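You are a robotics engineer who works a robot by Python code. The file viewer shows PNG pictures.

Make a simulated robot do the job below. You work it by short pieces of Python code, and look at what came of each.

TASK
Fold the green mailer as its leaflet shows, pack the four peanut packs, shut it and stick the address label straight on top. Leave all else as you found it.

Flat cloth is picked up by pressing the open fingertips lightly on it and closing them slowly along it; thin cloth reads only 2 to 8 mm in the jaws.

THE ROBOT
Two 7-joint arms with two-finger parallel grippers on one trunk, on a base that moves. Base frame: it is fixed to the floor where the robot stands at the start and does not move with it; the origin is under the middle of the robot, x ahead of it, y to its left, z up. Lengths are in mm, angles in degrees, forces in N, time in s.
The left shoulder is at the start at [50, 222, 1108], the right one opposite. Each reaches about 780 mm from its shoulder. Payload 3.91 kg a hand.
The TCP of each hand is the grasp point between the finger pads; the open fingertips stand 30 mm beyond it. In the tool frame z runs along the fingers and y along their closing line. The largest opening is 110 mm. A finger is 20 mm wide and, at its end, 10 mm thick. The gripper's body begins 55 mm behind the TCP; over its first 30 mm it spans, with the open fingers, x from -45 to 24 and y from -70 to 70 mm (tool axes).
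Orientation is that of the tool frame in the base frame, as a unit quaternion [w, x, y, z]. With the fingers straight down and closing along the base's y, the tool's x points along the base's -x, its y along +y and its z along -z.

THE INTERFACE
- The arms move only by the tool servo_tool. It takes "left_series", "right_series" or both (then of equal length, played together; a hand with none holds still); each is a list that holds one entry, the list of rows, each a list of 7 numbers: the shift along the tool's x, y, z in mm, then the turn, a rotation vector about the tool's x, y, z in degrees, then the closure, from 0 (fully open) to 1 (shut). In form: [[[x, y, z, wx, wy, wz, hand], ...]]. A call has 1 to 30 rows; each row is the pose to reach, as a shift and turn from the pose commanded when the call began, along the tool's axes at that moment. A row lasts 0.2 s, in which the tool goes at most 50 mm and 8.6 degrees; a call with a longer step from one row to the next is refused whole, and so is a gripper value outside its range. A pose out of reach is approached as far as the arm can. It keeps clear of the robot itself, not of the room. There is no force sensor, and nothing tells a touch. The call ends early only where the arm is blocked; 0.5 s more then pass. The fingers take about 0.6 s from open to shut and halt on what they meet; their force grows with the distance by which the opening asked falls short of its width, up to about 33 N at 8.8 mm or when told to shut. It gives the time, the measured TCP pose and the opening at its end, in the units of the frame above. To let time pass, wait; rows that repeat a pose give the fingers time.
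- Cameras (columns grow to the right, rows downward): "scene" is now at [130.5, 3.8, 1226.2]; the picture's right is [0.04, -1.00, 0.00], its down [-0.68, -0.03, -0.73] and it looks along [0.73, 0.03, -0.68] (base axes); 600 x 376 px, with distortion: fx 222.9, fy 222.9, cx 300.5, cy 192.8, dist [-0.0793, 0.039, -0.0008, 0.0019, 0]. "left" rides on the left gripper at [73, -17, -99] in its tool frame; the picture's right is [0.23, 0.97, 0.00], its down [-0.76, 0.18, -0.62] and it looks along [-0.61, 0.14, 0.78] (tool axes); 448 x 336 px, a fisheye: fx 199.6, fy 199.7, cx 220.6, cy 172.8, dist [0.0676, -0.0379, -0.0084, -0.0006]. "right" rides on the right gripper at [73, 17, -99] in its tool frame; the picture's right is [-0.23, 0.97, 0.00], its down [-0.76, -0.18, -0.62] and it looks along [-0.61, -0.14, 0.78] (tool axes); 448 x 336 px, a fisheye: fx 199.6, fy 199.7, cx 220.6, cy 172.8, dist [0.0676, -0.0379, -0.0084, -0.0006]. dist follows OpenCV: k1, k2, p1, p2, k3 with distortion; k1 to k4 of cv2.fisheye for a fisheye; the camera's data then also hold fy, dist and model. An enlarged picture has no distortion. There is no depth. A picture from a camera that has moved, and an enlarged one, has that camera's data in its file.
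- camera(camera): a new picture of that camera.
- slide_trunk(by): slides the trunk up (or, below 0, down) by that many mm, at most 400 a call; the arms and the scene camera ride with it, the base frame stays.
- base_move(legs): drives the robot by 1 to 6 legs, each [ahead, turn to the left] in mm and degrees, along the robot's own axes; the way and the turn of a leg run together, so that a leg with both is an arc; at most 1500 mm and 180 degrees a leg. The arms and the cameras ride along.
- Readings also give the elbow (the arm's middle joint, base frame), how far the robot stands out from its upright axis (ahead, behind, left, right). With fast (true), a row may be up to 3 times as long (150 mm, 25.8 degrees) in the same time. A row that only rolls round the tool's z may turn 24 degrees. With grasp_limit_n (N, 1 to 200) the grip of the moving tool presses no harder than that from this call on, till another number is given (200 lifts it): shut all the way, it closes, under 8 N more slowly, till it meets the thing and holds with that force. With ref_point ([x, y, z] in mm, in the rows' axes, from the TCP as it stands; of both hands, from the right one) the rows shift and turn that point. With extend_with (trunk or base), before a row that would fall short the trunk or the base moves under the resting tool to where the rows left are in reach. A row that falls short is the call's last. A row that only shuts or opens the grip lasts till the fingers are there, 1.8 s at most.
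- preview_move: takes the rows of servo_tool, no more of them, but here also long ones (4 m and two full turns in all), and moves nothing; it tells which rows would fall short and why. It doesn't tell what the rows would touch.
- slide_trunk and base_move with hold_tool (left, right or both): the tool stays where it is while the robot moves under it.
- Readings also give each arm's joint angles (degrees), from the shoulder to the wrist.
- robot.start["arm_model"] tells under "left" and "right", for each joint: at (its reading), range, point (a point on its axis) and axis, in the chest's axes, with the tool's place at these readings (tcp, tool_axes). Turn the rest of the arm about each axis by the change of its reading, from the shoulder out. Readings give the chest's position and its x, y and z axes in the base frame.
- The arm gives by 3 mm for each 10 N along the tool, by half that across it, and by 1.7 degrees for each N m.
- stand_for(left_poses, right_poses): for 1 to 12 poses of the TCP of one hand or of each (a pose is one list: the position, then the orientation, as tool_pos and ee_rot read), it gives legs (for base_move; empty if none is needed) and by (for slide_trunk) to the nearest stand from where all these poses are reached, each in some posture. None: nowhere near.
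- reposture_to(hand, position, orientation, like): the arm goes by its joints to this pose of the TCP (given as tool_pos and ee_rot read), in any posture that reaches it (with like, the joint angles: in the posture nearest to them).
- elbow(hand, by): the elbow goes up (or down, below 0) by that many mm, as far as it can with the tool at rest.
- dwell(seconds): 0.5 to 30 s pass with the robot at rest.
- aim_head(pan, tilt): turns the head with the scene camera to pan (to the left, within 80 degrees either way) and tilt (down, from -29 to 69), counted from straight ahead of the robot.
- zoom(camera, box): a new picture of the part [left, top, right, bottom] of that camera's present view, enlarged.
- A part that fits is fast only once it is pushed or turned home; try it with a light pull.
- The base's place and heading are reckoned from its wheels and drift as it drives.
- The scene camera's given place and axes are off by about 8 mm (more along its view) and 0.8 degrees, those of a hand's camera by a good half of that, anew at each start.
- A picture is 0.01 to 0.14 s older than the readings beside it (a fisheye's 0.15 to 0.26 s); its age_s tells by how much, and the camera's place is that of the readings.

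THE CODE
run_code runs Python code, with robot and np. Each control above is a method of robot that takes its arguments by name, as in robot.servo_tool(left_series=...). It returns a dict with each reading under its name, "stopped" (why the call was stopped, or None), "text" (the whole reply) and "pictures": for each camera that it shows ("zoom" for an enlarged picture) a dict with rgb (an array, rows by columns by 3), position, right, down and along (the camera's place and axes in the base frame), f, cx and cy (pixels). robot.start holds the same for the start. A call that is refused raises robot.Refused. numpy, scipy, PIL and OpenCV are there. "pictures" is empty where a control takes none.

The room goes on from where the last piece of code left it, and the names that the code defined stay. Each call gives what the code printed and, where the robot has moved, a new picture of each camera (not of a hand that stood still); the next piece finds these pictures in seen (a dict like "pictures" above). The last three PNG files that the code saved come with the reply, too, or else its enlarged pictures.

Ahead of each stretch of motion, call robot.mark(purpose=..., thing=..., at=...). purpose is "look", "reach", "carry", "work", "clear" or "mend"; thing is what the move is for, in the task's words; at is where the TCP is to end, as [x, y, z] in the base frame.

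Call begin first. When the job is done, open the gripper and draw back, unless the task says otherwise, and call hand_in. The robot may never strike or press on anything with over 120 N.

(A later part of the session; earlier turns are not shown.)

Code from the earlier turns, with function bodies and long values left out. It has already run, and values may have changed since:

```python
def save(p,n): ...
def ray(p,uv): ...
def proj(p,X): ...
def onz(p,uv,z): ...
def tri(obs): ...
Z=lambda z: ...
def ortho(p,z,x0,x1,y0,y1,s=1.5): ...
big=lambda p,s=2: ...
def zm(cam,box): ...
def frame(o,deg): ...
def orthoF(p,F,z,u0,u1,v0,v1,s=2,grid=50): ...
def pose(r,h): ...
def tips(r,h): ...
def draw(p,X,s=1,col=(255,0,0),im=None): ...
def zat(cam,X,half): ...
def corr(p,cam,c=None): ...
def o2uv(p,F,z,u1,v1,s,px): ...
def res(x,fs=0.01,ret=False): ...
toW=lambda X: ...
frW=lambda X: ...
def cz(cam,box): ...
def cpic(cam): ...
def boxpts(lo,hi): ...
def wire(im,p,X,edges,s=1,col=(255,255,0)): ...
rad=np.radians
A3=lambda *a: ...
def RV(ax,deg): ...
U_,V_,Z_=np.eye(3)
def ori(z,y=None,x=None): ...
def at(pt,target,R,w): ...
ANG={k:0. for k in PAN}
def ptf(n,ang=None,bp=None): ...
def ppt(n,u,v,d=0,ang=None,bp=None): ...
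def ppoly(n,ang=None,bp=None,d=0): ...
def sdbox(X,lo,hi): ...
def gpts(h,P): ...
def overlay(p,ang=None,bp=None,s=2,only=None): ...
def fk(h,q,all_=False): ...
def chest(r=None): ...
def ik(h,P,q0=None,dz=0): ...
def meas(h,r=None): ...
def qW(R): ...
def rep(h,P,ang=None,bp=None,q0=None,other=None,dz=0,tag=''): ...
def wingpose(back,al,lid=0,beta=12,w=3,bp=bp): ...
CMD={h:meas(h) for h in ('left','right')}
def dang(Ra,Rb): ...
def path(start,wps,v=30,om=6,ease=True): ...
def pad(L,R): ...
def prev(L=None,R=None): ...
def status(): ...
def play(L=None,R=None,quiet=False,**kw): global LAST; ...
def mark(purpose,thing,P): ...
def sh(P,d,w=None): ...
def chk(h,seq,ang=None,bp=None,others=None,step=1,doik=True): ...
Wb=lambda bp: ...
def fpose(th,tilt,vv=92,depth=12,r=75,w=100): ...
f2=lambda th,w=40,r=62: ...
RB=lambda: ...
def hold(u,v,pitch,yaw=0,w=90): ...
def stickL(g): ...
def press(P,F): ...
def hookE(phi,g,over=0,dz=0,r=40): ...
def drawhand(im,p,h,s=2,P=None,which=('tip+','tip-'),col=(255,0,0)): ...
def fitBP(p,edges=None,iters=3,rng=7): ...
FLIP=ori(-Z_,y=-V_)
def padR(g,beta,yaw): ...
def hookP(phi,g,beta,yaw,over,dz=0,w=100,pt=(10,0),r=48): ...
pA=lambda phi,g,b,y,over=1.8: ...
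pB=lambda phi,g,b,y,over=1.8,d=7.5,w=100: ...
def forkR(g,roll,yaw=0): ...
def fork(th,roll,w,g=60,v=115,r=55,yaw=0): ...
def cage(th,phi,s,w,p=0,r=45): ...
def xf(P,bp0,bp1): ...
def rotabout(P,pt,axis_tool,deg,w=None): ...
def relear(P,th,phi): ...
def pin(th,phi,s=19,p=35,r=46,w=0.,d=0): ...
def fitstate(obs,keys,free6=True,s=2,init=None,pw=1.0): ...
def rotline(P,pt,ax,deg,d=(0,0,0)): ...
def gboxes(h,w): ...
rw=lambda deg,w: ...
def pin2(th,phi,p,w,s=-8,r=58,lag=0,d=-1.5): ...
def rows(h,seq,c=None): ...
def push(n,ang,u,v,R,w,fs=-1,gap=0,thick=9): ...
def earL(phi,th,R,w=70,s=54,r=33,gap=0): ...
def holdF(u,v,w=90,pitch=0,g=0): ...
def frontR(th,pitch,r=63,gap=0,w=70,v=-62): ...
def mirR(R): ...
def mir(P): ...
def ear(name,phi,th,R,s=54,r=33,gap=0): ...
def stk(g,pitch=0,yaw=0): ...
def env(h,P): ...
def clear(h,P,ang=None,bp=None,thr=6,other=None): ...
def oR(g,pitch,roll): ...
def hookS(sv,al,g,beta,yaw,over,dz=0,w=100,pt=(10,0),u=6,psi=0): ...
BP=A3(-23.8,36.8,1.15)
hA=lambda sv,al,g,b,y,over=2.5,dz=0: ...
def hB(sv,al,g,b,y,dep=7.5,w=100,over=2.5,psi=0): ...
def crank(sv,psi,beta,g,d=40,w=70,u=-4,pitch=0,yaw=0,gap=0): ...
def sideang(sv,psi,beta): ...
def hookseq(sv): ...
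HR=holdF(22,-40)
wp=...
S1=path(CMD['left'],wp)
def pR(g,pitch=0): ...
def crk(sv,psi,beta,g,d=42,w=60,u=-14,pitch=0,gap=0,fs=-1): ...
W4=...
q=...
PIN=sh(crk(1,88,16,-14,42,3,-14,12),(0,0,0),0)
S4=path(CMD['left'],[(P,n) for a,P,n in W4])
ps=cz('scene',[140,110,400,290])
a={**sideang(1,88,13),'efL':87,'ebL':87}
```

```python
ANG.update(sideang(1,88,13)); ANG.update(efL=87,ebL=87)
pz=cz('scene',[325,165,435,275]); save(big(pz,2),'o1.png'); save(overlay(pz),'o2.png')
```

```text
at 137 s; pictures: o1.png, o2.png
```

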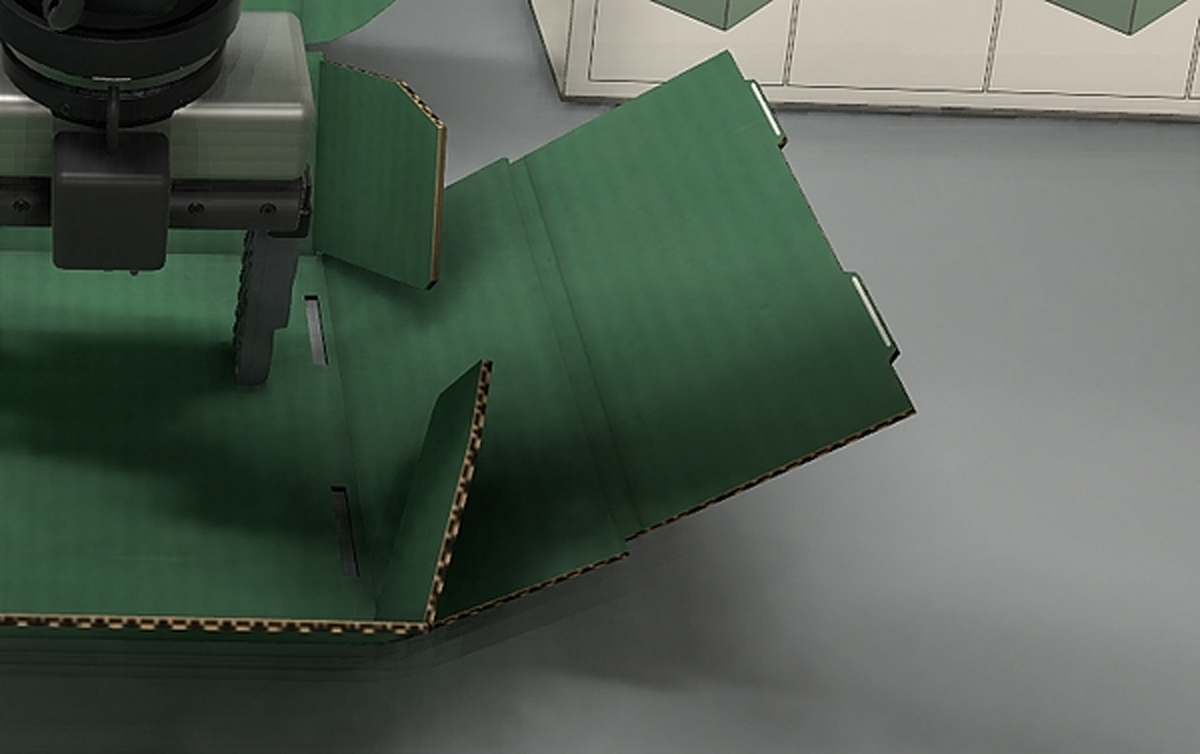

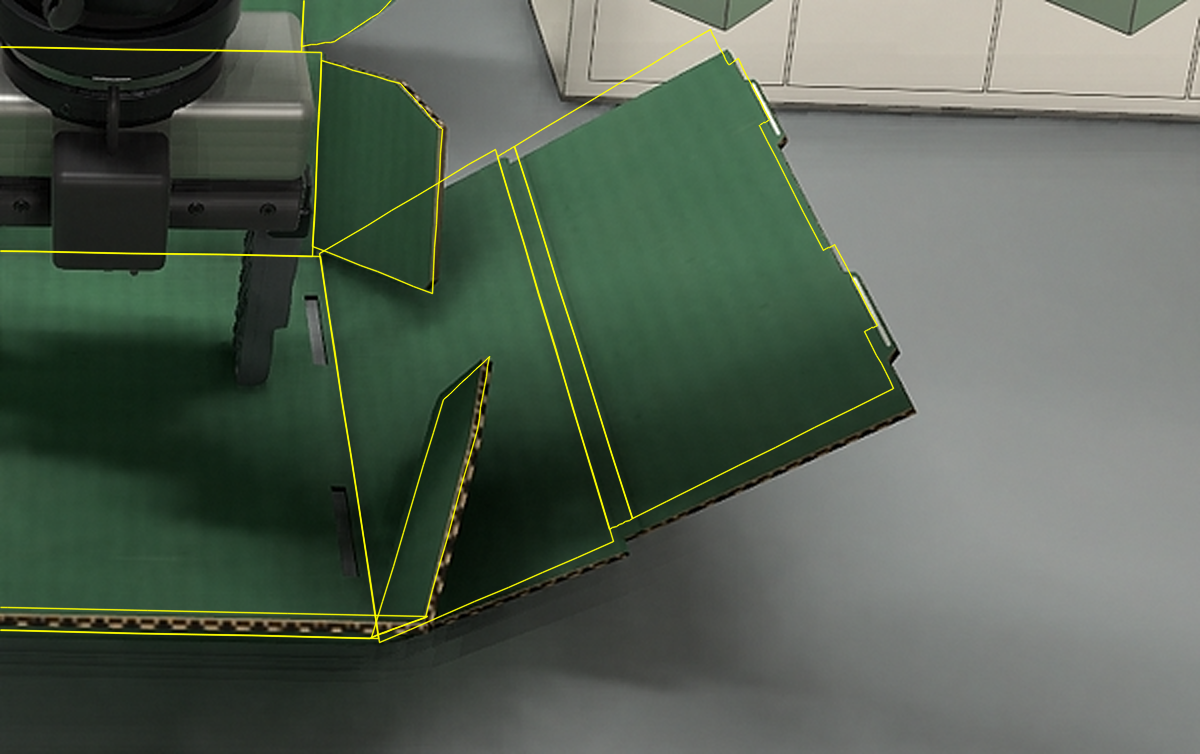

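```python
obs=[(pz,(431,627),'front',-153.6,-119.5,0),(pz,(487,361),'efR',-136,-194,0),(pz,(443,127),'ebR',136,-194,0),(pz,(404,82),'ebR',148,-170,0),(pz,(432,290),'ebR',82.5,-194,0),(pz,(321,53),'back',154,-119.5,0),
(pz,(628,553),'oR',-80,-197.7,0),(pz,(506,158),'oR',80,-197.7,1.5),(pz,(914,411),'iR',-73.5,-276.8,0),(pz,(727,51),'iR',73.5,-276.8,1.5),(pz,(321,254),'base',77,-121,1.5),(pz,(375,617),'base',-77,-121,1.5)]
x=fitstate(obs,['front','back','efR','ebR','oR','iR'],free6=False)
def topr(s): return 72.4-3*s/50.5 if s<=50.5 else 69.4-(s-50.5)*0.5
def earpt(name,s,th,phi):
    wall='front' if name[1]=='f' else 'back'; su=-1 if wall=='front' else 1; sv=1 if name[2]=='L' else -1
    return ppt(name,su*(78.6+topr(s)),sv*(119.5+s),0,{wall:th,name:phi},A3(0,0,0))
for th,thb,ph in [(61,58,69),(70,68,74),(80,79,82),(90,90,90),(92,92,92)]:
    print(th,[ (s,np.round(earpt('efR',s,th,ph),0).tolist(),np.round(earpt('ebR',s,thb,ph),0).tolist()) for s in (50.5,62,74.5)])
```

```text
bp [-21.7  36.3   1.1] z,roll,pitch [-0.  0.  0.] {'front': 59.4, 'back': 58.5, 'efR': 71.4, 'ebR': 67.8, 'oR': 36.8, 'iR': 4.9} res [0.8 1.1 0.2 0.7 0.4 1.7 0.6 0.4 0.2 0.4 1.2 2.2]
61 [(50.5, [-71.0, -138.0, 85.0], [75.0, -138.0, 85.0]), (62, [-59.0, -142.0, 85.0], [63.0, -142.0, 86.0]), (74.5, [-46.0, -146.0, 85.0], [50.0, -146.0, 87.0])]
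70 [(50.5, [-57.0, -133.0, 83.0], [60.0, -133.0, 84.0]), (62, [-44.0, -137.0, 82.0], [47.0, -137.0, 83.0]), (74.5, [-31.0, -140.0, 80.0], [34.0, -140.0, 82.0])]
80 [(50.5, [-41.0, -127.0, 79.0], [43.0, -127.0, 79.0]), (62, [-29.0, -128.0, 75.0], [30.0, -128.0, 76.0]), (74.5, [-16.0, -130.0, 71.0], [17.0, -130.0, 72.0])]
90 [(50.5, [-28.0, -120.0, 71.0], [28.0, -120.0, 71.0]), (62, [-17.0, -120.0, 65.0], [17.0, -120.0, 65.0]), (74.5, [-4.0, -120.0, 59.0], [4.0, -120.0, 59.0])]
92 [(50.5, [-26.0, -118.0, 69.0], [26.0, -118.0, 69.0]), (62, [-14.0, -117.0, 63.0], [14.0, -117.0, 63.0]), (74.5, [-2.0, -117.0, 56.0], [2.0, -117.0, 56.0])]
at 137 s; pictures: none, as the robot has not moved
```

```python
BPo=BP.copy(); ANG.update(front=59.4,back=58.5,efR=71,ebR=68,oR=37,sR=2,iR=2)
PIN=sh(crk(1,88,12,-10,42,3,-14,12),(0,0,0),0)
BP=A3(-22.8,36.6,1.1)
RP=RB()@RV(U_,12)@ori(-Z_,y=-U_); print(RP)
def earpress(th,phi,s,dz=0,R=RP,sv=-1):
    n='L' if sv>0 else 'R'
    a=earpt('ef'+n,s,th,phi); c=RB()@A3(0,a[1],a[2]+dz)+A3(BP[0],BP[1],0)
    return at((0,0,30),c,R,min(110,2*(-a[0]-8)))
E0=earpress(59,69.5,59.5,10)
SL=path(CMD['left'],[(PIN,2)])+[PIN]; SL+=path(PIN,[(press(PIN,24),2)])
Rm=at((0,0,30),ppt('base',12,-62,80),RB()@RV(U_,4)@RV(Z_,-38)@FLIP,100)
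SR=[CMD['right']]*len(SL)+path(CMD['right'],[(sh(HR,(0,0,14)),1.5),(Rm,5),(sh(E0,(0,14,14)),6.5),(E0,2)])
chk('right',SR[len(SL):],None,others=[PIN],step=2); print(len(SL),len(SR)); prev(L=pad(SL,SR)[0],R=SR)
```

```text
[[ 0.  -1.  -0. ]
 [-1.  -0.   0.2]
 [-0.2  0.  -1. ]]
0 tcp [-1.  -2.8 33.6] q [ 105.    6. -119.   81.  -69.   67.   66.] err 0.0 {'tip+/base': 0.6, 'tip-/base': 0.6, 'tip+/table': 3.6, 'tip-/table': 3.6}
2 tcp [-1.4 -3.6 58.2] q [ 108.    7. -117.   82.  -67.   69.   67.] err 0.0 {}
4 tcp [-3.7 -9.5 80.6] q [ 111.    9. -117.   84.  -65.   69.   76.] err 0.0 {}
6 tcp [ -7.1 -18.8 100.2] q [ 114.   11. -117.   87.  -62.   68.   90.] err 0.0 {}
8 tcp [-10.  -29.  113.1] q [ 117.   13. -119.   89.  -60.   67.  102.] err 0.0 {}
10 tcp [-13.  -42.9 122.5] q [ 120.   17. -120.   92.  -57.   66.  114.] err 0.0 {}
12 tcp [-16.1 -60.3 130.6] q [ 122.   20. -123.   95.  -54.   63.  127.] err 0.0 {}
14 tcp [-18.7 -78.4 136.5] q [ 125.   24. -125.   98.  -52.   61.  137.] err 0.0 {}
16 tcp [-20.  -93.8 139.1] q [ 126.   27. -126.   99.  -51.   60.  141.] err 0.0 {}
18 tcp [ -20.  -106.6  130.2] q [ 126.   29. -128.  101.  -53.   59.  141.] err 0.0 {}
19 tcp [ -20.  -109.9  125.2] q [ 126.   29. -128.  101.  -53.   59.  140.] err 0.0 {}
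5 25
PREVIEW every row is in reach
at 137 s; pictures: scene
```

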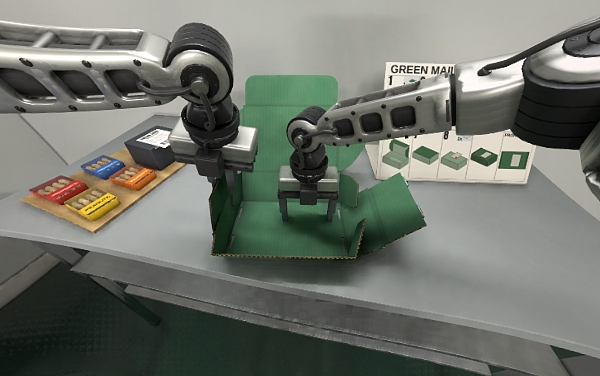

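```python
mark('work','left side wall of the mailer',SL[-1])
play(L=SL)
m=meas('left')
if m[2]<5 and m[0][2]-CMD['left'][0][2]>3:
    mark('reach','right ears of the mailer',E0)
    play(R=SR[len(SL):])
ANG.update(sideang(1,88,12))
ps=cz('scene',[170,110,440,290]); save(drawhand(overlay(ps),ps,'right'),'o2.png')
pr=cpic('right'); save(drawhand(overlay(pr,only=['efR','ebR','base','oL','iL','efL','ebL']),pr,'right'),'o3.png')
```

```text
left tcp [-46.  147.6 153.2] err [-0.5 -1.5  6.2] rot [ 0.2 -0.3  0.1] w 2.3/0.0 q [107.  39. -95. 115. -90.  96.  75.]
right tcp [ 0.9 -2.  34.6] err [ 1.9  0.7 11.5] rot [ 0.  -0.5  0.2] w 89.8/90.0 q [ 105.    5. -119.   80.  -70.   67.   65.]
chest [-463.2   -5.8  262.2] t 138.2
left tcp [-45.8 148.  153.1] err [-0.2 -1.   6.1] rot [ 0.3 -0.3  0.1] w 2.3/0.0 q [107.  40. -95. 115. -90.  97.  75.]
right tcp [ -19.9 -109.4  123.9] err [ 0.1  0.6 -1.3] rot [ 0.1 -0.3 -0.1] w 110.0/110.0 q [ 125.   30. -127.  101.  -54.   59.  141.]
chest [-461.9   -6.   262.9] t 142.7
at 143 s; pictures: scene, right, left, o2.png, o3.png
```

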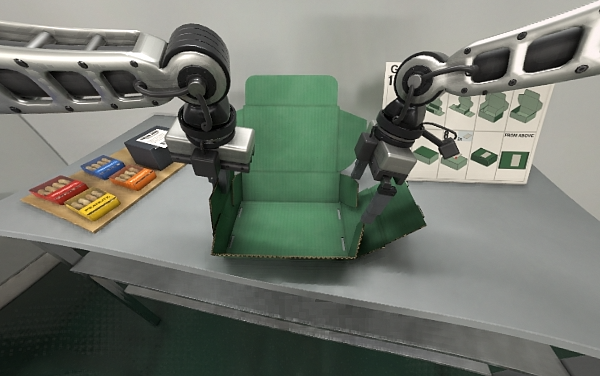

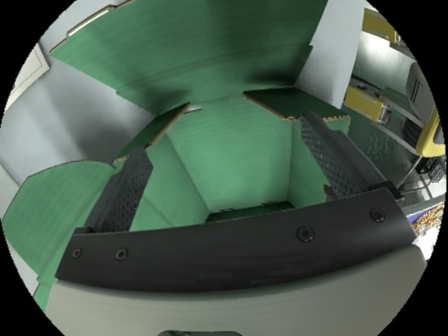

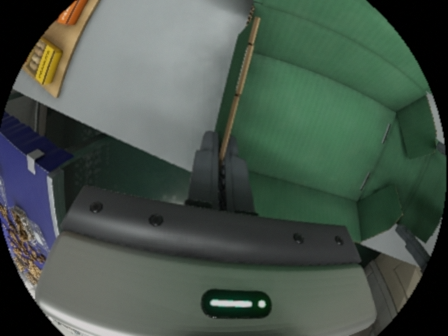

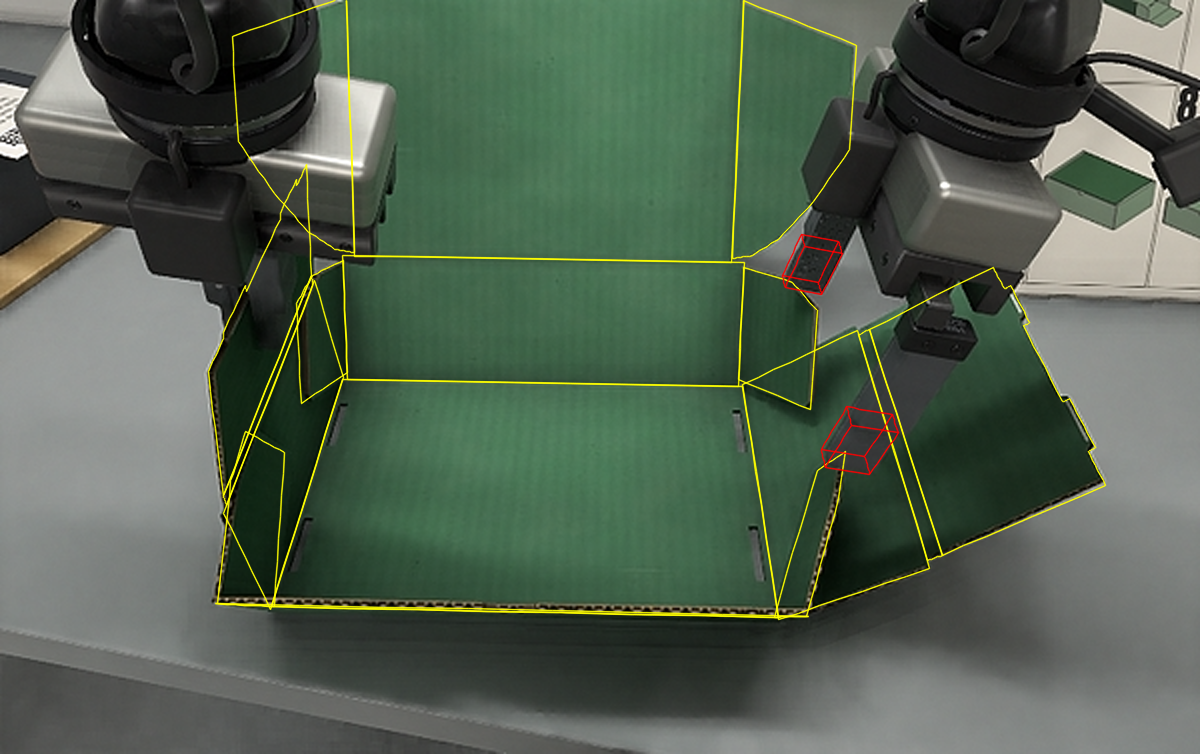

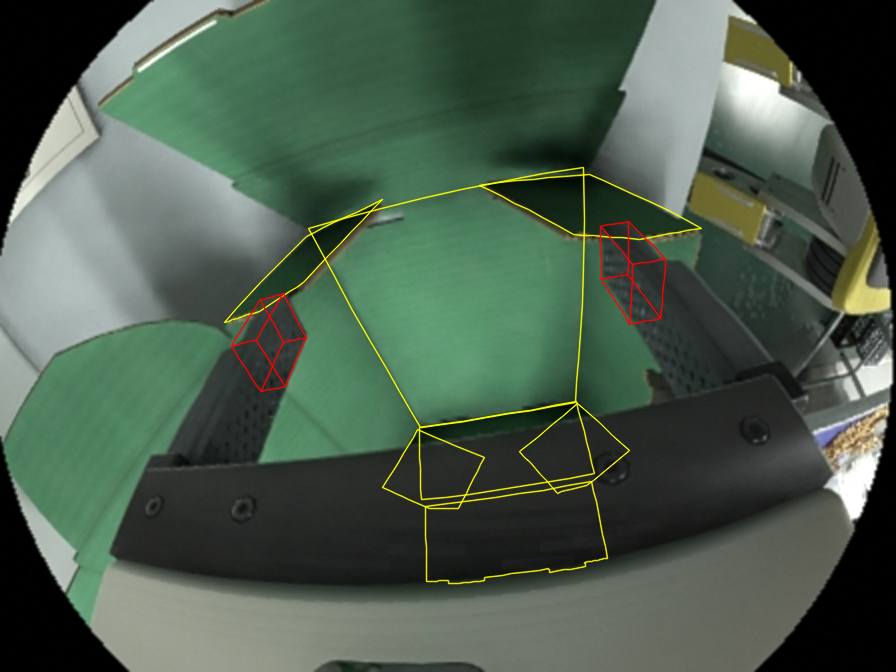

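```python
wp=[(earpress(59,69.5,59.5,-2),2.5),(earpress(65,73,60,-3),2),(earpress(73,79,61,-4),2.5)]
SR=path(CMD['right'],wp)
mark('work','front and back walls of the mailer (by the right ears)',SR[-1])
play(R=SR)
a=dict(front=73,back=73,efR=79,ebR=79)
ps=cz('scene',[290,140,440,280]); save(drawhand(overlay(ps,a),ps,'right'),'o2.png')
pr=cpic('right'); save(drawhand(overlay(pr,a,only=['efR','ebR','base']),pr,'right'),'o3.png')
```

```text
left tcp [-45.8 147.9 153.1] err [-0.2 -1.1  6.1] rot [ 0.4 -0.4  0.1] w 2.3/0.0 q [107.  39. -95. 115. -90.  97.  75.]
right tcp [ -18.8 -101.4  112.3] err [ 1.4 -0.6  6.6] rot [-0.1 -0.5 -0.2] w 62.8/64.2 q [ 123.   28. -128.  101.  -55.   57.  143.]
chest [-462.4   -6.7  261.4] t 144.6
at 145 s; pictures: scene, right, o2.png, o3.png
```

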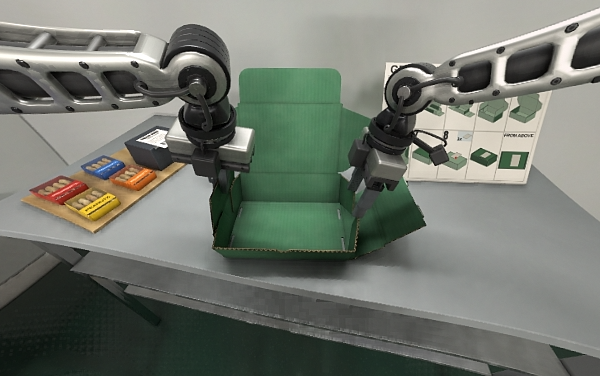

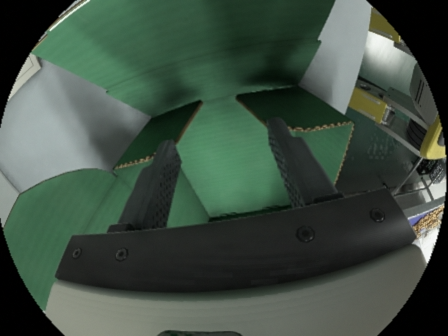

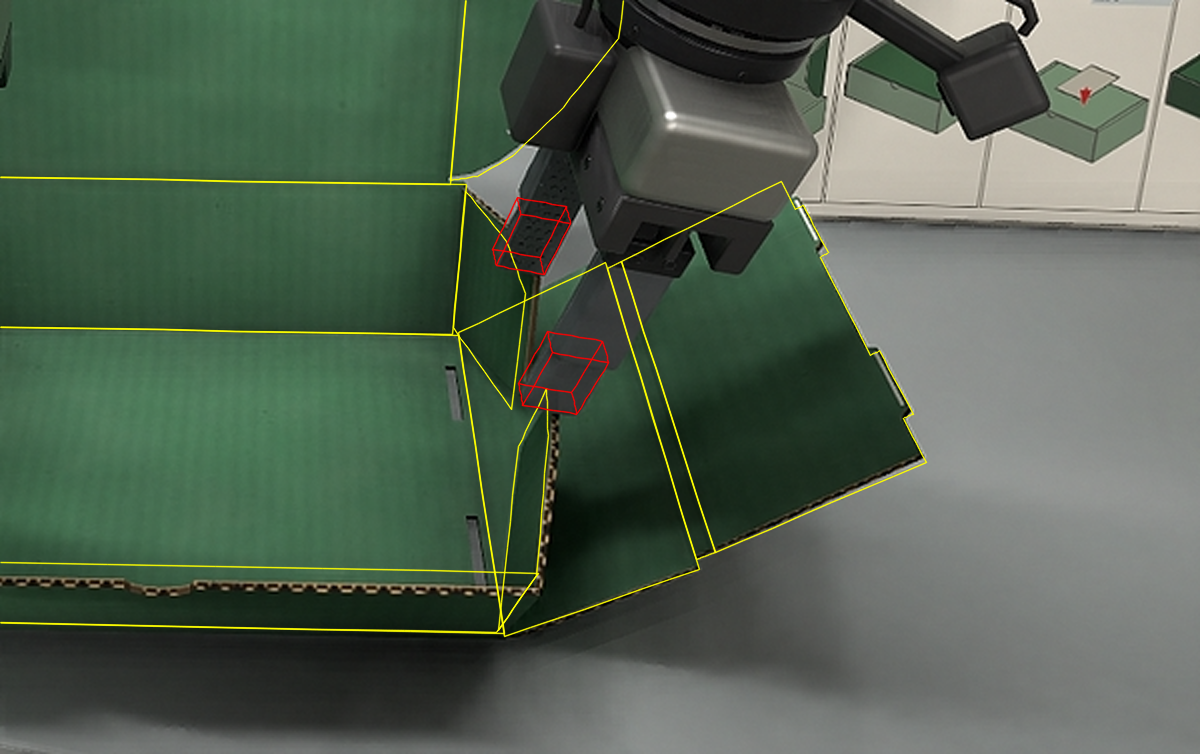

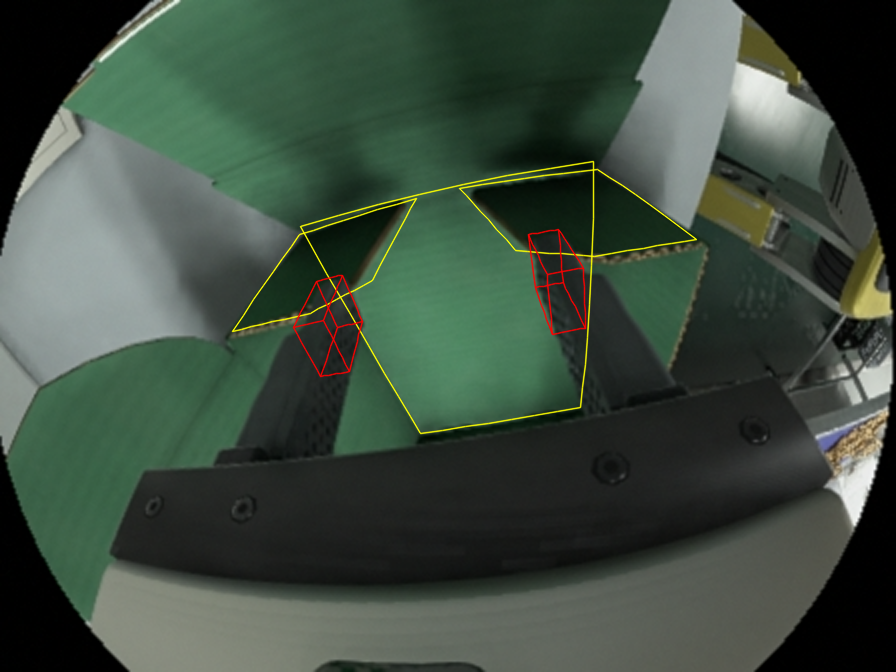

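```python
pr=cz('right',[100,70,370,200]); save(big(pr,2.6),'o1.png')
pz=cz('scene',[320,165,400,265]); save(big(pz,2),'o2.png')
pl=cz('left',[330,70,448,260]); save(big(pl,2),'o3.png'); print(pr['rgb'].shape,pz['rgb'].shape,pl['rgb'].shape)
```

```text
(448, 448, 3) (377, 600, 3) (448, 448, 3)
at 145 s; pictures: o1.png, o2.png, o3.png
```

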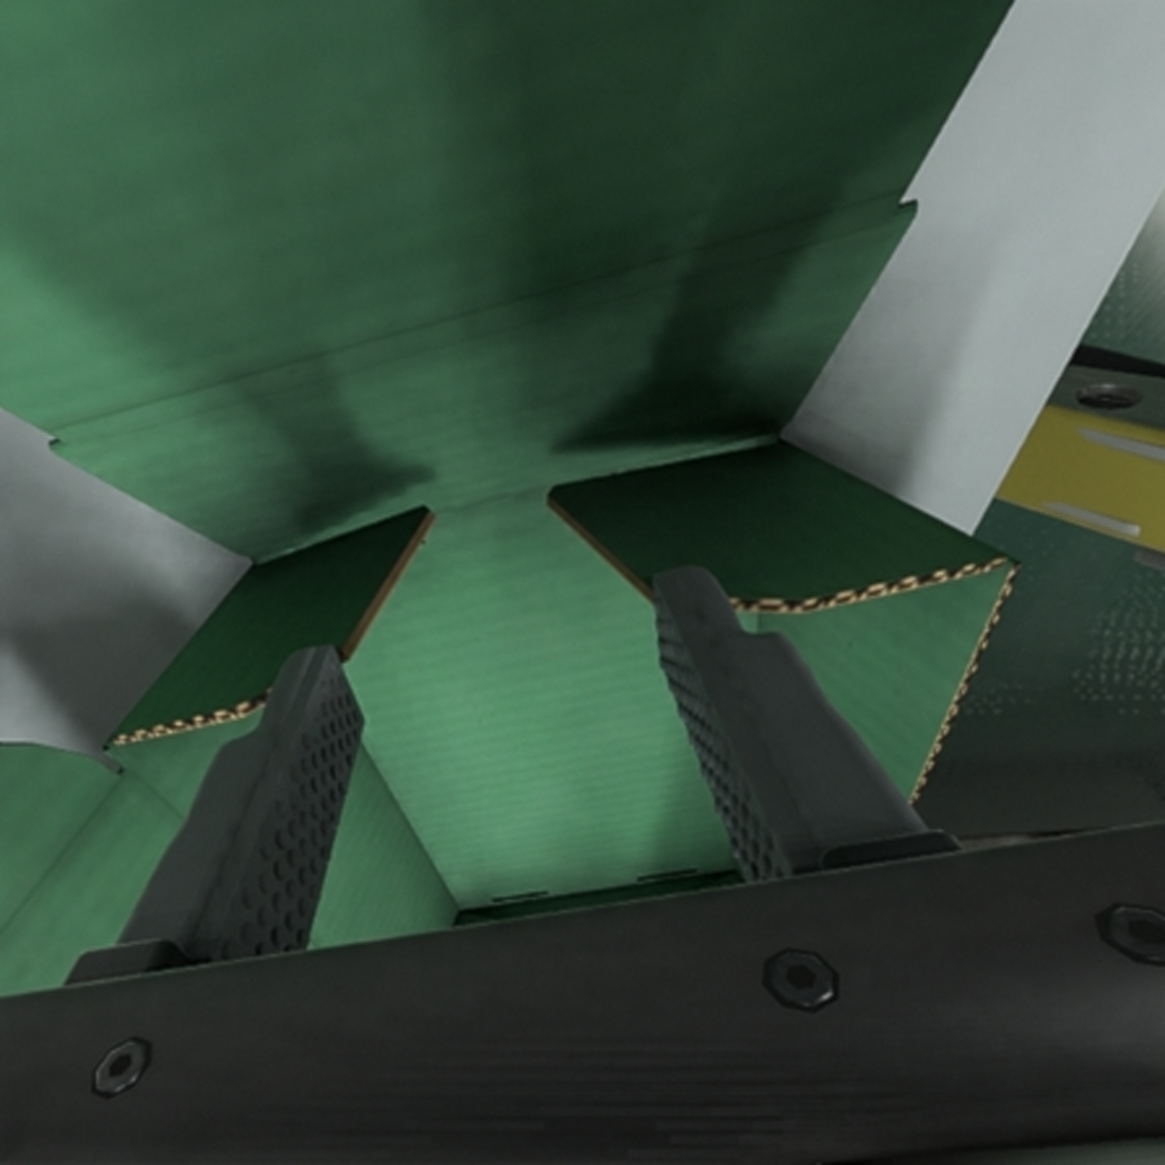

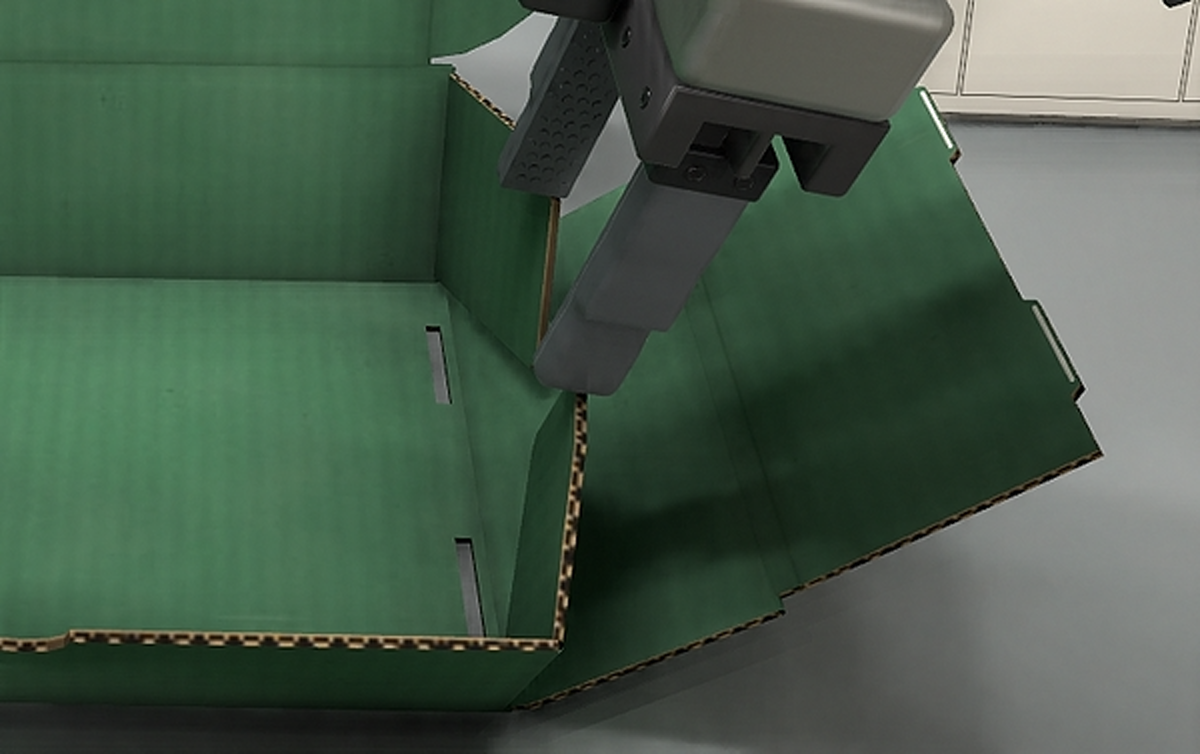

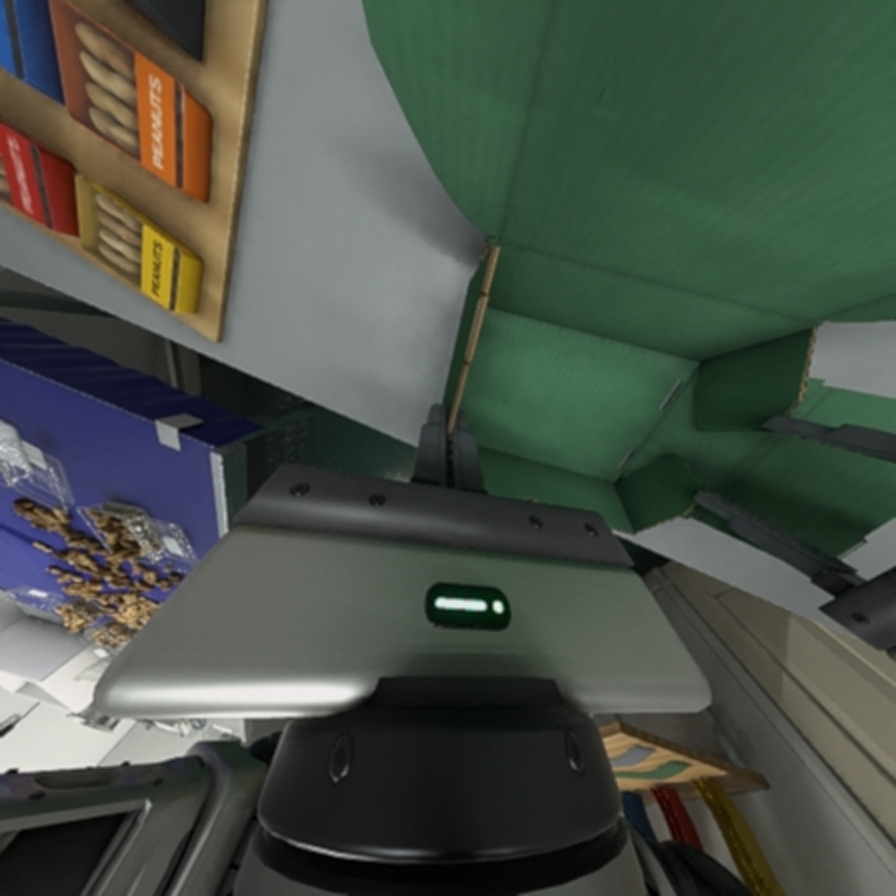

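```python
k=2/2.6
obs=[(pr,np.array(px)*k,*r) for px,*r in [((550,495),'efR',-82.5,-194,0),((1013,567),'front',-153.6,-119.5,0),((431,512),'ebR',82.5,-194,0),((108,746),'back',154,-119.5,0),((783,438),'base',-78.6,-122.3,1),((250,560),'base',78.6,-122.3,1),((914,203),'oR',-80,-197.7,1),((50,441),'oR',80,-197.7,1),((795,607),'efR',-148,-170,0)]]
obs+=[(pz,(560,645),'front',-153.6,-119.5,0),(pz,(452,68),'back',154,-119.5,0),(pz,(437,283),'base',77,-119,1.5),(pz,(783,611),'oR',-80,-197.7,0),(pz,(1101,454),'iR',-73.5,-276.8,0)]
x=fitstate(obs,['front','back','efR','ebR','oR','iR'],free6=False,init=dict(front=70,back=70,efR=76,ebR=76))
m=meas('right'); inv=lambda X:RB().T@(X-A3(BP[0],BP[1],0))
for y in (-1,1): print([np.round(inv(m[0]+m[1]@A3(0,y*(m[2]/2+t),30)),1) for t in (0,9)])
o=inv(A3(x[0],x[1],0))
for s in (50.5,62,68,74.5): print(s,np.round(earpt('efR',s,x[6],x[8])+o,1),np.round(earpt('ebR',s,x[7],x[9])+o,1))
```

```text
bp [-23.6  38.8   0.9] z,roll,pitch [ 0. -0.  0.] {'front': 69.7, 'back': 68.7, 'efR': 78.5, 'ebR': 75.6, 'oR': 39.1, 'iR': -0.2} res [3.  2.2 2.9 1.8 4.1 2.5 1.  0.2 0.2 3.  2.1 2.8 3.2 2.6]
[array([  33. , -131.9,   83.2]), array([  42. , -131.9,   83.3])]
[array([ -29.8, -131.7,   82.7]), array([ -38.8, -131.7,   82.6])]
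50.5 [ -57.1 -127.4   83.8] [  57.5 -129.8   83.9]
62 [ -44.6 -129.7   82.3] [  45.  -132.7   82.6]
68 [ -38.  -130.9   81.5] [  38.5 -134.2   81.9]
74.5 [ -30.9 -132.2   80.7] [  31.4 -135.8   81.2]
at 145 s; pictures: none, as the robot has not moved
```

```python
wp=[(earpress(76,81,65.5,-8.5),2.5),(earpress(83,86,65.5,-11.5),2.5)]
SR=path(CMD['right'],wp)
mark('work','front and back walls of the mailer (by the right ears)',SR[-1])
play(R=SR)
a=dict(front=83,back=83,efR=86,ebR=86)
ps=cz('scene',[290,140,440,280]); save(drawhand(overlay(ps,a),ps,'right'),'o2.png')
pr=cz('right',[100,70,370,200]); save(drawhand(overlay(pr,a,only=['efR','ebR','base']),pr,'right'),'o3.png')
```

```text
left tcp [-45.8 147.9 153.2] err [-0.2 -1.1  6.2] rot [ 0.2 -0.4  0.1] w 2.3/0.0 q [107.  39. -95. 115. -90.  96.  75.]
right tcp [-19.9 -95.4  99.3] err [ 0.4 -1.7 10.6] rot [ 0.1 -0.9 -0.5] w 23.4/26.6 q [ 122.   27. -128.  101.  -57.   55.  144.]
chest [-462.9   -6.7  261.5] t 146.0
at 146 s; pictures: scene, right, o2.png, o3.png
```

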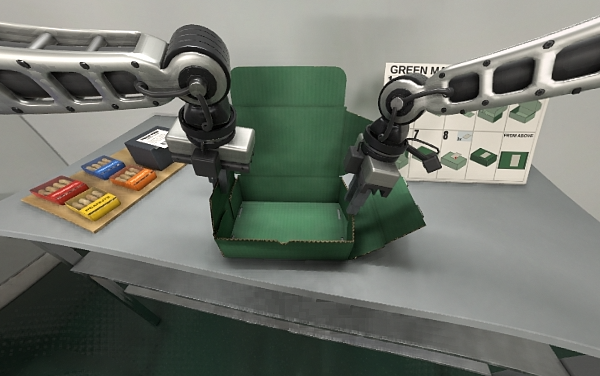

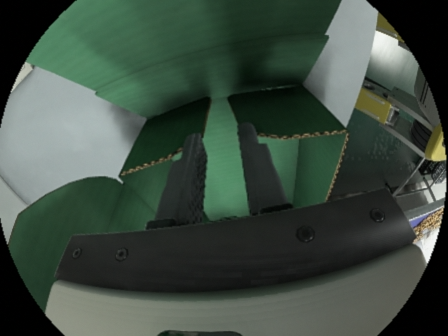

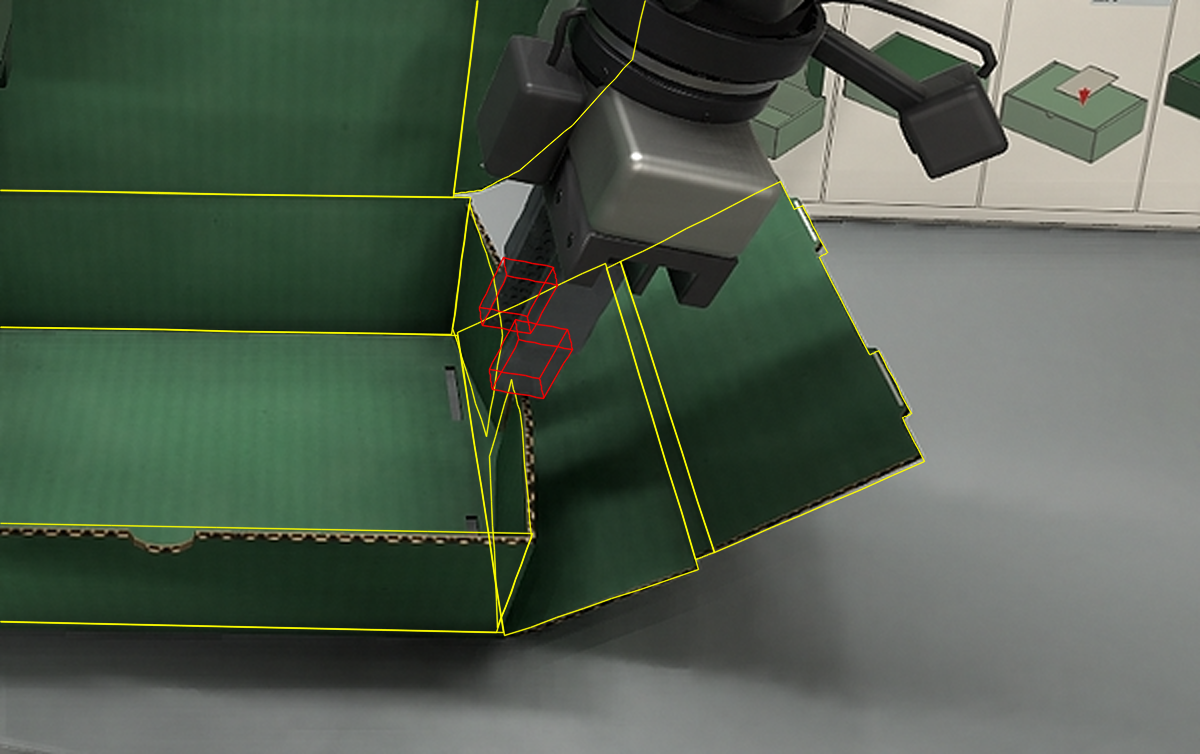

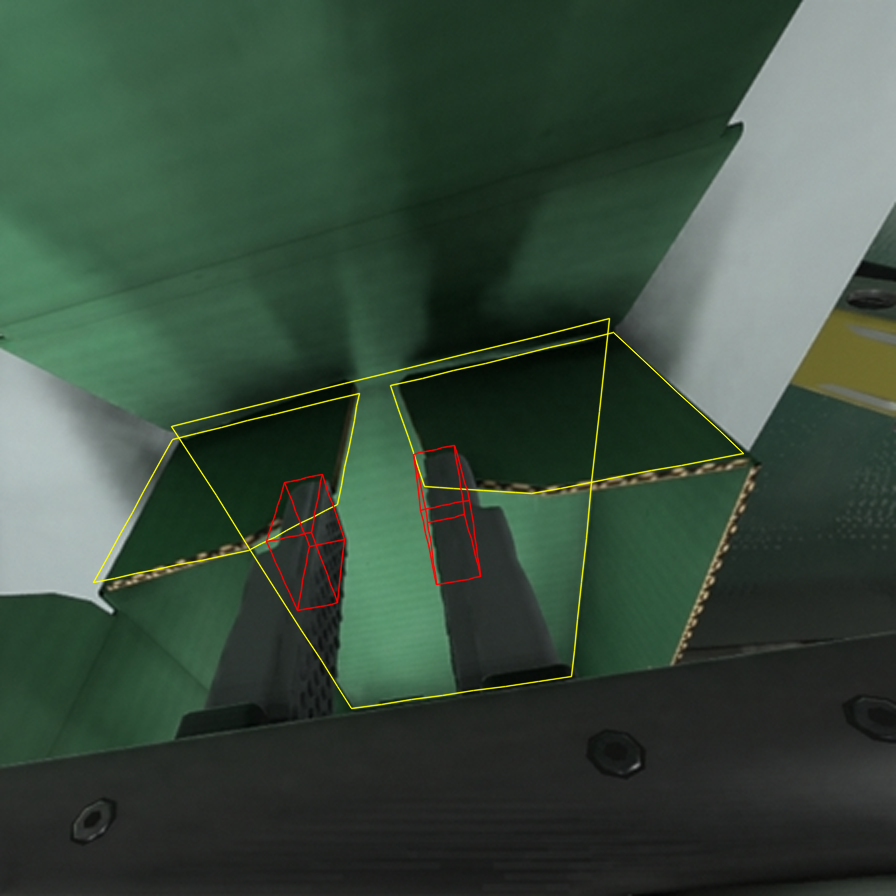

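```python
wp=[(earpress(91,89,65.5,-13.5),3.5)]
SR=path(CMD['right'],wp)
mark('work','front and back walls of the mailer (by the right ears)',SR[-1])
play(R=SR)
a=dict(front=90,back=90,efR=89,ebR=89,efL=89,ebL=89)
ps=cz('scene',[170,110,440,290]); save(drawhand(overlay(ps,a),ps,'right'),'o2.png')
pr=cz('right',[100,70,370,200]); save(drawhand(overlay(pr,a,only=['efR','ebR','base']),pr,'right'),'o3.png')
```

```text
left tcp [-45.8 148.  153.2] err [-0.2 -1.   6.2] rot [ 0.2 -0.4  0.1] w 2.3/0.0 q [107.  39. -95. 115. -90.  96.  74.]
right tcp [-20.2 -92.5  91.3] err [ 0.2 -2.2 13.2] rot [ 0.5 -0.7 -0.4] w 5.3/8.1 q [ 121.   26. -128.  101.  -57.   54.  144.]
chest [-463.1   -5.7  262.6] t 147.0
at 147 s; pictures: scene, right, o2.png, o3.png
```

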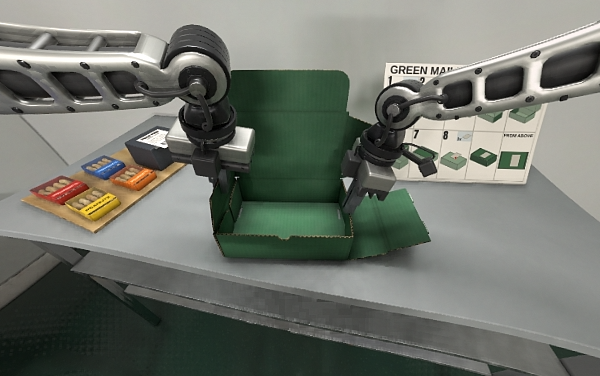

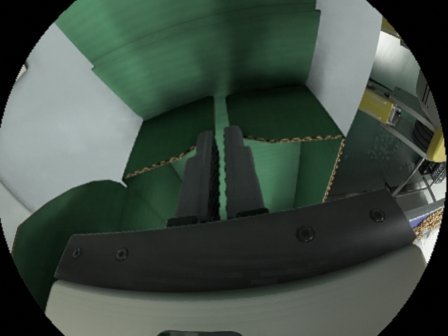

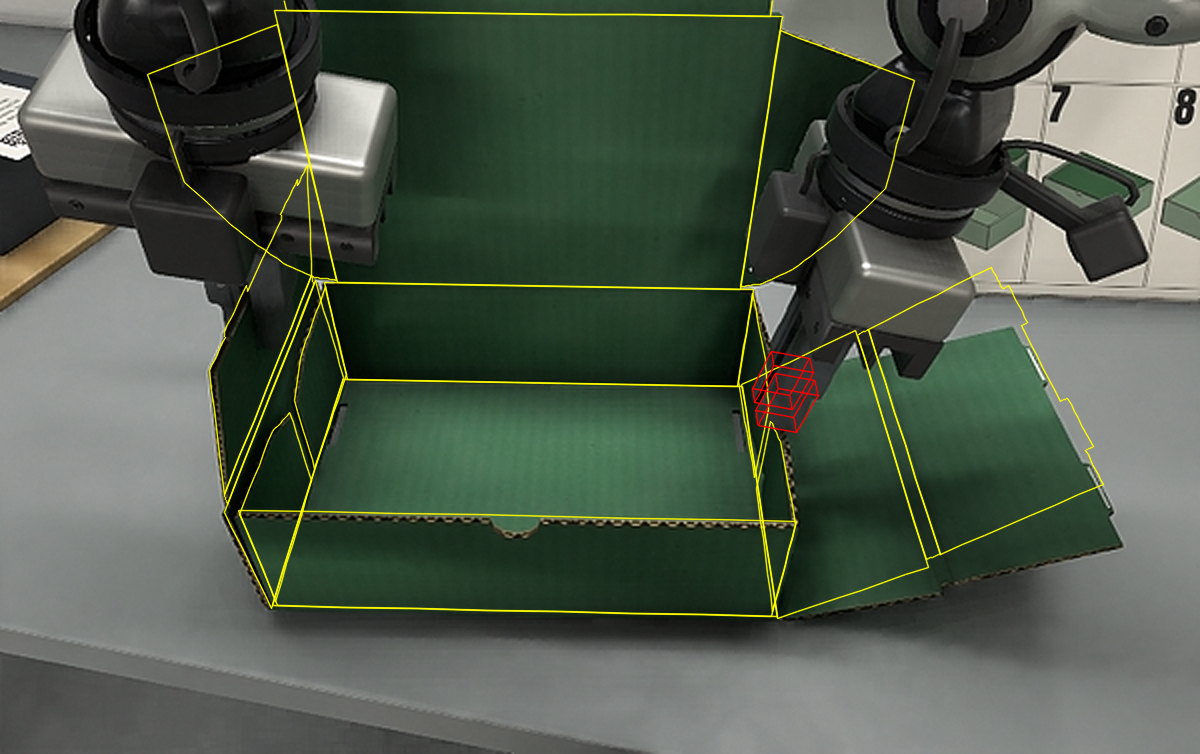

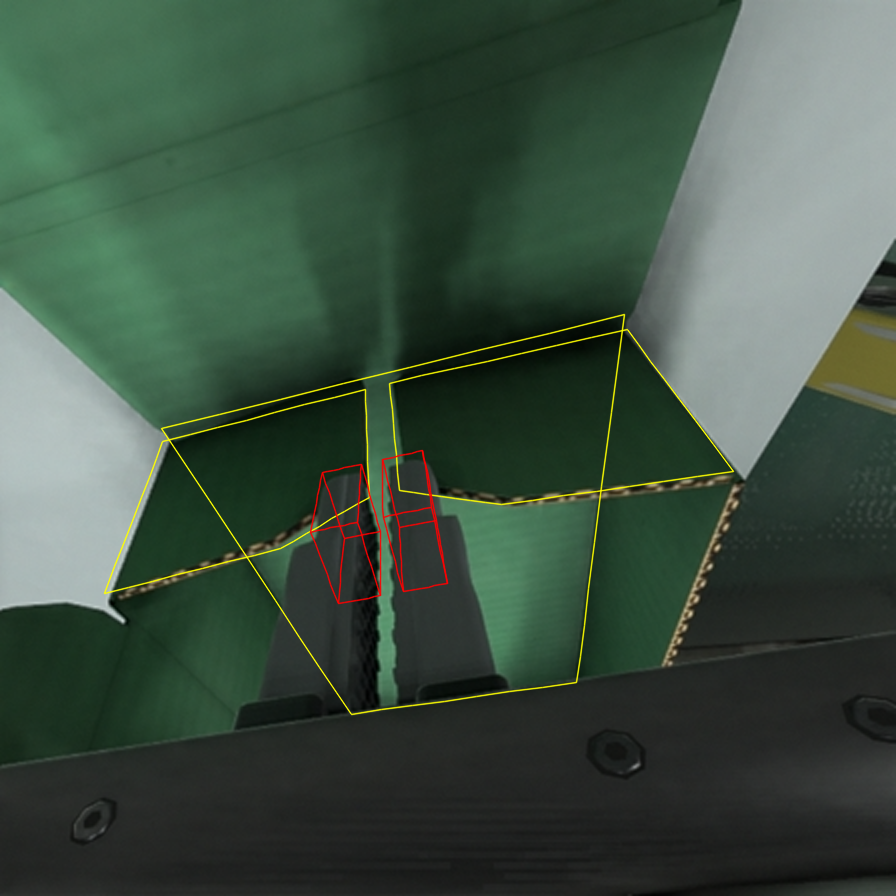

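```python
ANG.update(front=89.5,back=89.5,efR=85,ebR=85,efL=89,ebL=89,oR=17,sR=2,iR=2)
inv=lambda X:RB().T@(X-A3(BP[0],BP[1],0))
def foldB(sv,lam,g,d,marg,u=-14,pitch=12,sq=0,psi=90):
    P=crk(1,psi,lam,g,d,0,u,pitch,0,1); vB=inv(P[0]+P[1]@A3(0,4.5,30))[1]
    w=(123.8+marg-vB)/np.cos(rad(g))-4.5
    P=crk(sv,psi,lam,g,d,w,u,pitch,0,1); return (P[0],P[1],max(0.,w-sq))
def foldseq(sv):
    return [((90,25),crk(sv,90,25,10,47,40,-14,12),3),((90,42),crk(sv,90,42,26,52,38,-14,12),3),((90,60),crk(sv,90,60,36,52,28,-14,12),2.5),((90,63),crk(sv,90,63,33,50,5,-14,12),2),
      ((90,65),crk(sv,90,65,21,59,10,-14,12,0,1),2),((90,68),foldB(sv,68,15,58,10),5),((90,88),foldB(sv,88,10,58,1.5),2.5),((90,120),foldB(sv,120,6,58,0,sq=1),3),((90,150),foldB(sv,150,2,58,0,sq=2),3),((90,168),foldB(sv,168,0,57,0,sq=3),2.5)]
FS=[((89,13),crk(1,89,13,-7,42,18,-14,12),2)]+foldseq(1)
q=None
for a,P,n in FS:
    print(a,'w %.1f'%P[2],'tips',np.round(inv(P[0]+P[1]@A3(0,-P[2]/2,30))),np.round(inv(P[0]+P[1]@A3(0,P[2]/2,30))),end=' '); q=rep('left',P,sideang(1,*a),None,q,CMD['right'])
```

```text
(89, 13) w 18.0 tips [-14. 116. 125.] [-14.  98. 123.]  tcp [-45.  139.5 153.5] q [106.  40. -94. 114. -89.  94.  75.] err 0.0 {'tip-/iL': 0.3, 'fin-/iL': 2.6}
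(90, 25) w 40.0 tips [-14. 102. 130.] [-14.  63. 137.]  tcp [-44.7 123.9 162. ] q [103.  47. -88. 116. -86.  83.  73.] err 0.0 {'tip-/iL': 0.9}
(90, 42) w 38.0 tips [-14.  85. 127.] [-14.  51. 144.]  tcp [-44.6 116.8 162. ] q [ 97.  55. -85. 119. -82.  69.  69.] err 0.0 {'tip-/iL': 0.6}
(90, 60) w 28.0 tips [-14.  72. 115.] [-14.  50. 131.]  tcp [-44.5 114.4 146.9] q [ 91.  60. -84. 120. -80.  58.  64.] err 0.0 {'tip-/iL': 0.8}
(90, 63) w 5.0 tips [-14.  72. 111.] [-14.  68. 114.]  tcp [-44.7 122.3 137.4] q [ 91.  60. -85. 120. -82.  60.  64.] err 0.0 {'tip+/iL': 2.0, 'tip-/iL': 0.5}
(90, 65) w 10.0 tips [-14.  80. 106.] [-14.  71. 109.]  tcp [-44.7 122.4 135.1] q [ 96.  54. -88. 119. -87.  70.  70.] err 0.0 {'tip+/iL': 0.6, 'tip-/iL': 1.9}
(90, 68) w 65.4 tips [-14. 134.  90.] [-14.  71. 107.]  tcp [-45.1 146.  126.8] q [ 97.  55. -90. 119. -88.  75.  69.] err 0.0 {'tip+/iL': 0.8}
(90, 88) w 62.1 tips [-14. 125.  76.] [-14.  64.  87.]  tcp [-45.  136.  110.7] q [ 97.  50. -92. 119. -92.  77.  72.] err 0.0 {'tip-/efL': 5.2, 'tip-/oL': 1.5, 'tip-/sL': 1.5, 'tip+/iL': 0.7}
(90, 120) w 55.4 tips [-14. 123.  50.] [-14.  68.  56.]  tcp [-44.9 135.   82.1] q [ 95.  47. -95. 119. -97.  78.  75.] err 0.0 {'tip-/efL': 1.2, 'fin-/efL': 4.7, 'tip-/oL': -0.3, 'fin-/oL': 2.3, 'tip-/sL': 2.3, 'fin-/sL': 2.3, 'tip+/iL': 0.2}
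(90, 150) w 36.2 tips [-14. 123.  30.] [-14.  87.  31.]  tcp [-45.1 141.9  60.2] q [  94.   46.  -98.  118. -101.   79.   76.] err 0.0 {'tip-/efL': 0.6, 'fin-/efL': 1.7, 'tip-/oL': -1.0, 'fin-/oL': -0.1, 'fin-/sL': 0.6, 'tip+/iL': 0.1}
(90, 168) w 18.8 tips [-14. 122.  23.] [-14. 103.  23.]  tcp [-45.2 149.1  52.5] q [  94.   46.  -99.  118. -103.   80.   75.] err 0.0 {'tip-/efL': 0.0, 'fin-/efL': 0.1, 'tip-/oL': -1.5, 'fin-/oL': -1.5, 'fin-/sL': -1.5, 'tip+/iL': -0.9, 'fin+/iL': 4.3, 'fin-/iL': 5.3}
at 147 s; pictures: none, as the robot has not moved
```

```python
PINr=(PIN[0],PIN[1],0.)
SL=path(CMD['left'],[(PINr,1.5)]+[(P,n) for a,P,n in FS[:6]])
mark('work','left inner wall of the mailer',SL[-1])
play(L=SL)
a=sideang(1,90,65)
ps=cz('scene',[170,130,330,280]); save(drawhand(overlay(ps,a),ps,'left'),'o2.png')
```

```text
left tcp [-45.6 124.4 135.6] err [-0.9  2.   0.5] rot [-0.1 -0.1  0.1] w 10.4/10.0 q [ 94.  54. -86. 120. -88.  71.  70.]
right tcp [-20.9 -89.1  90. ] err [-0.5  1.1 11.9] rot [ 0.8 -0.5 -0.1] w 4.8/8.1 q [ 120.   26. -128.  101.  -57.   53.  144.]
chest [-462.8   -5.9  264.7] t 151.0
at 151 s; pictures: scene, right, left, o2.png
```

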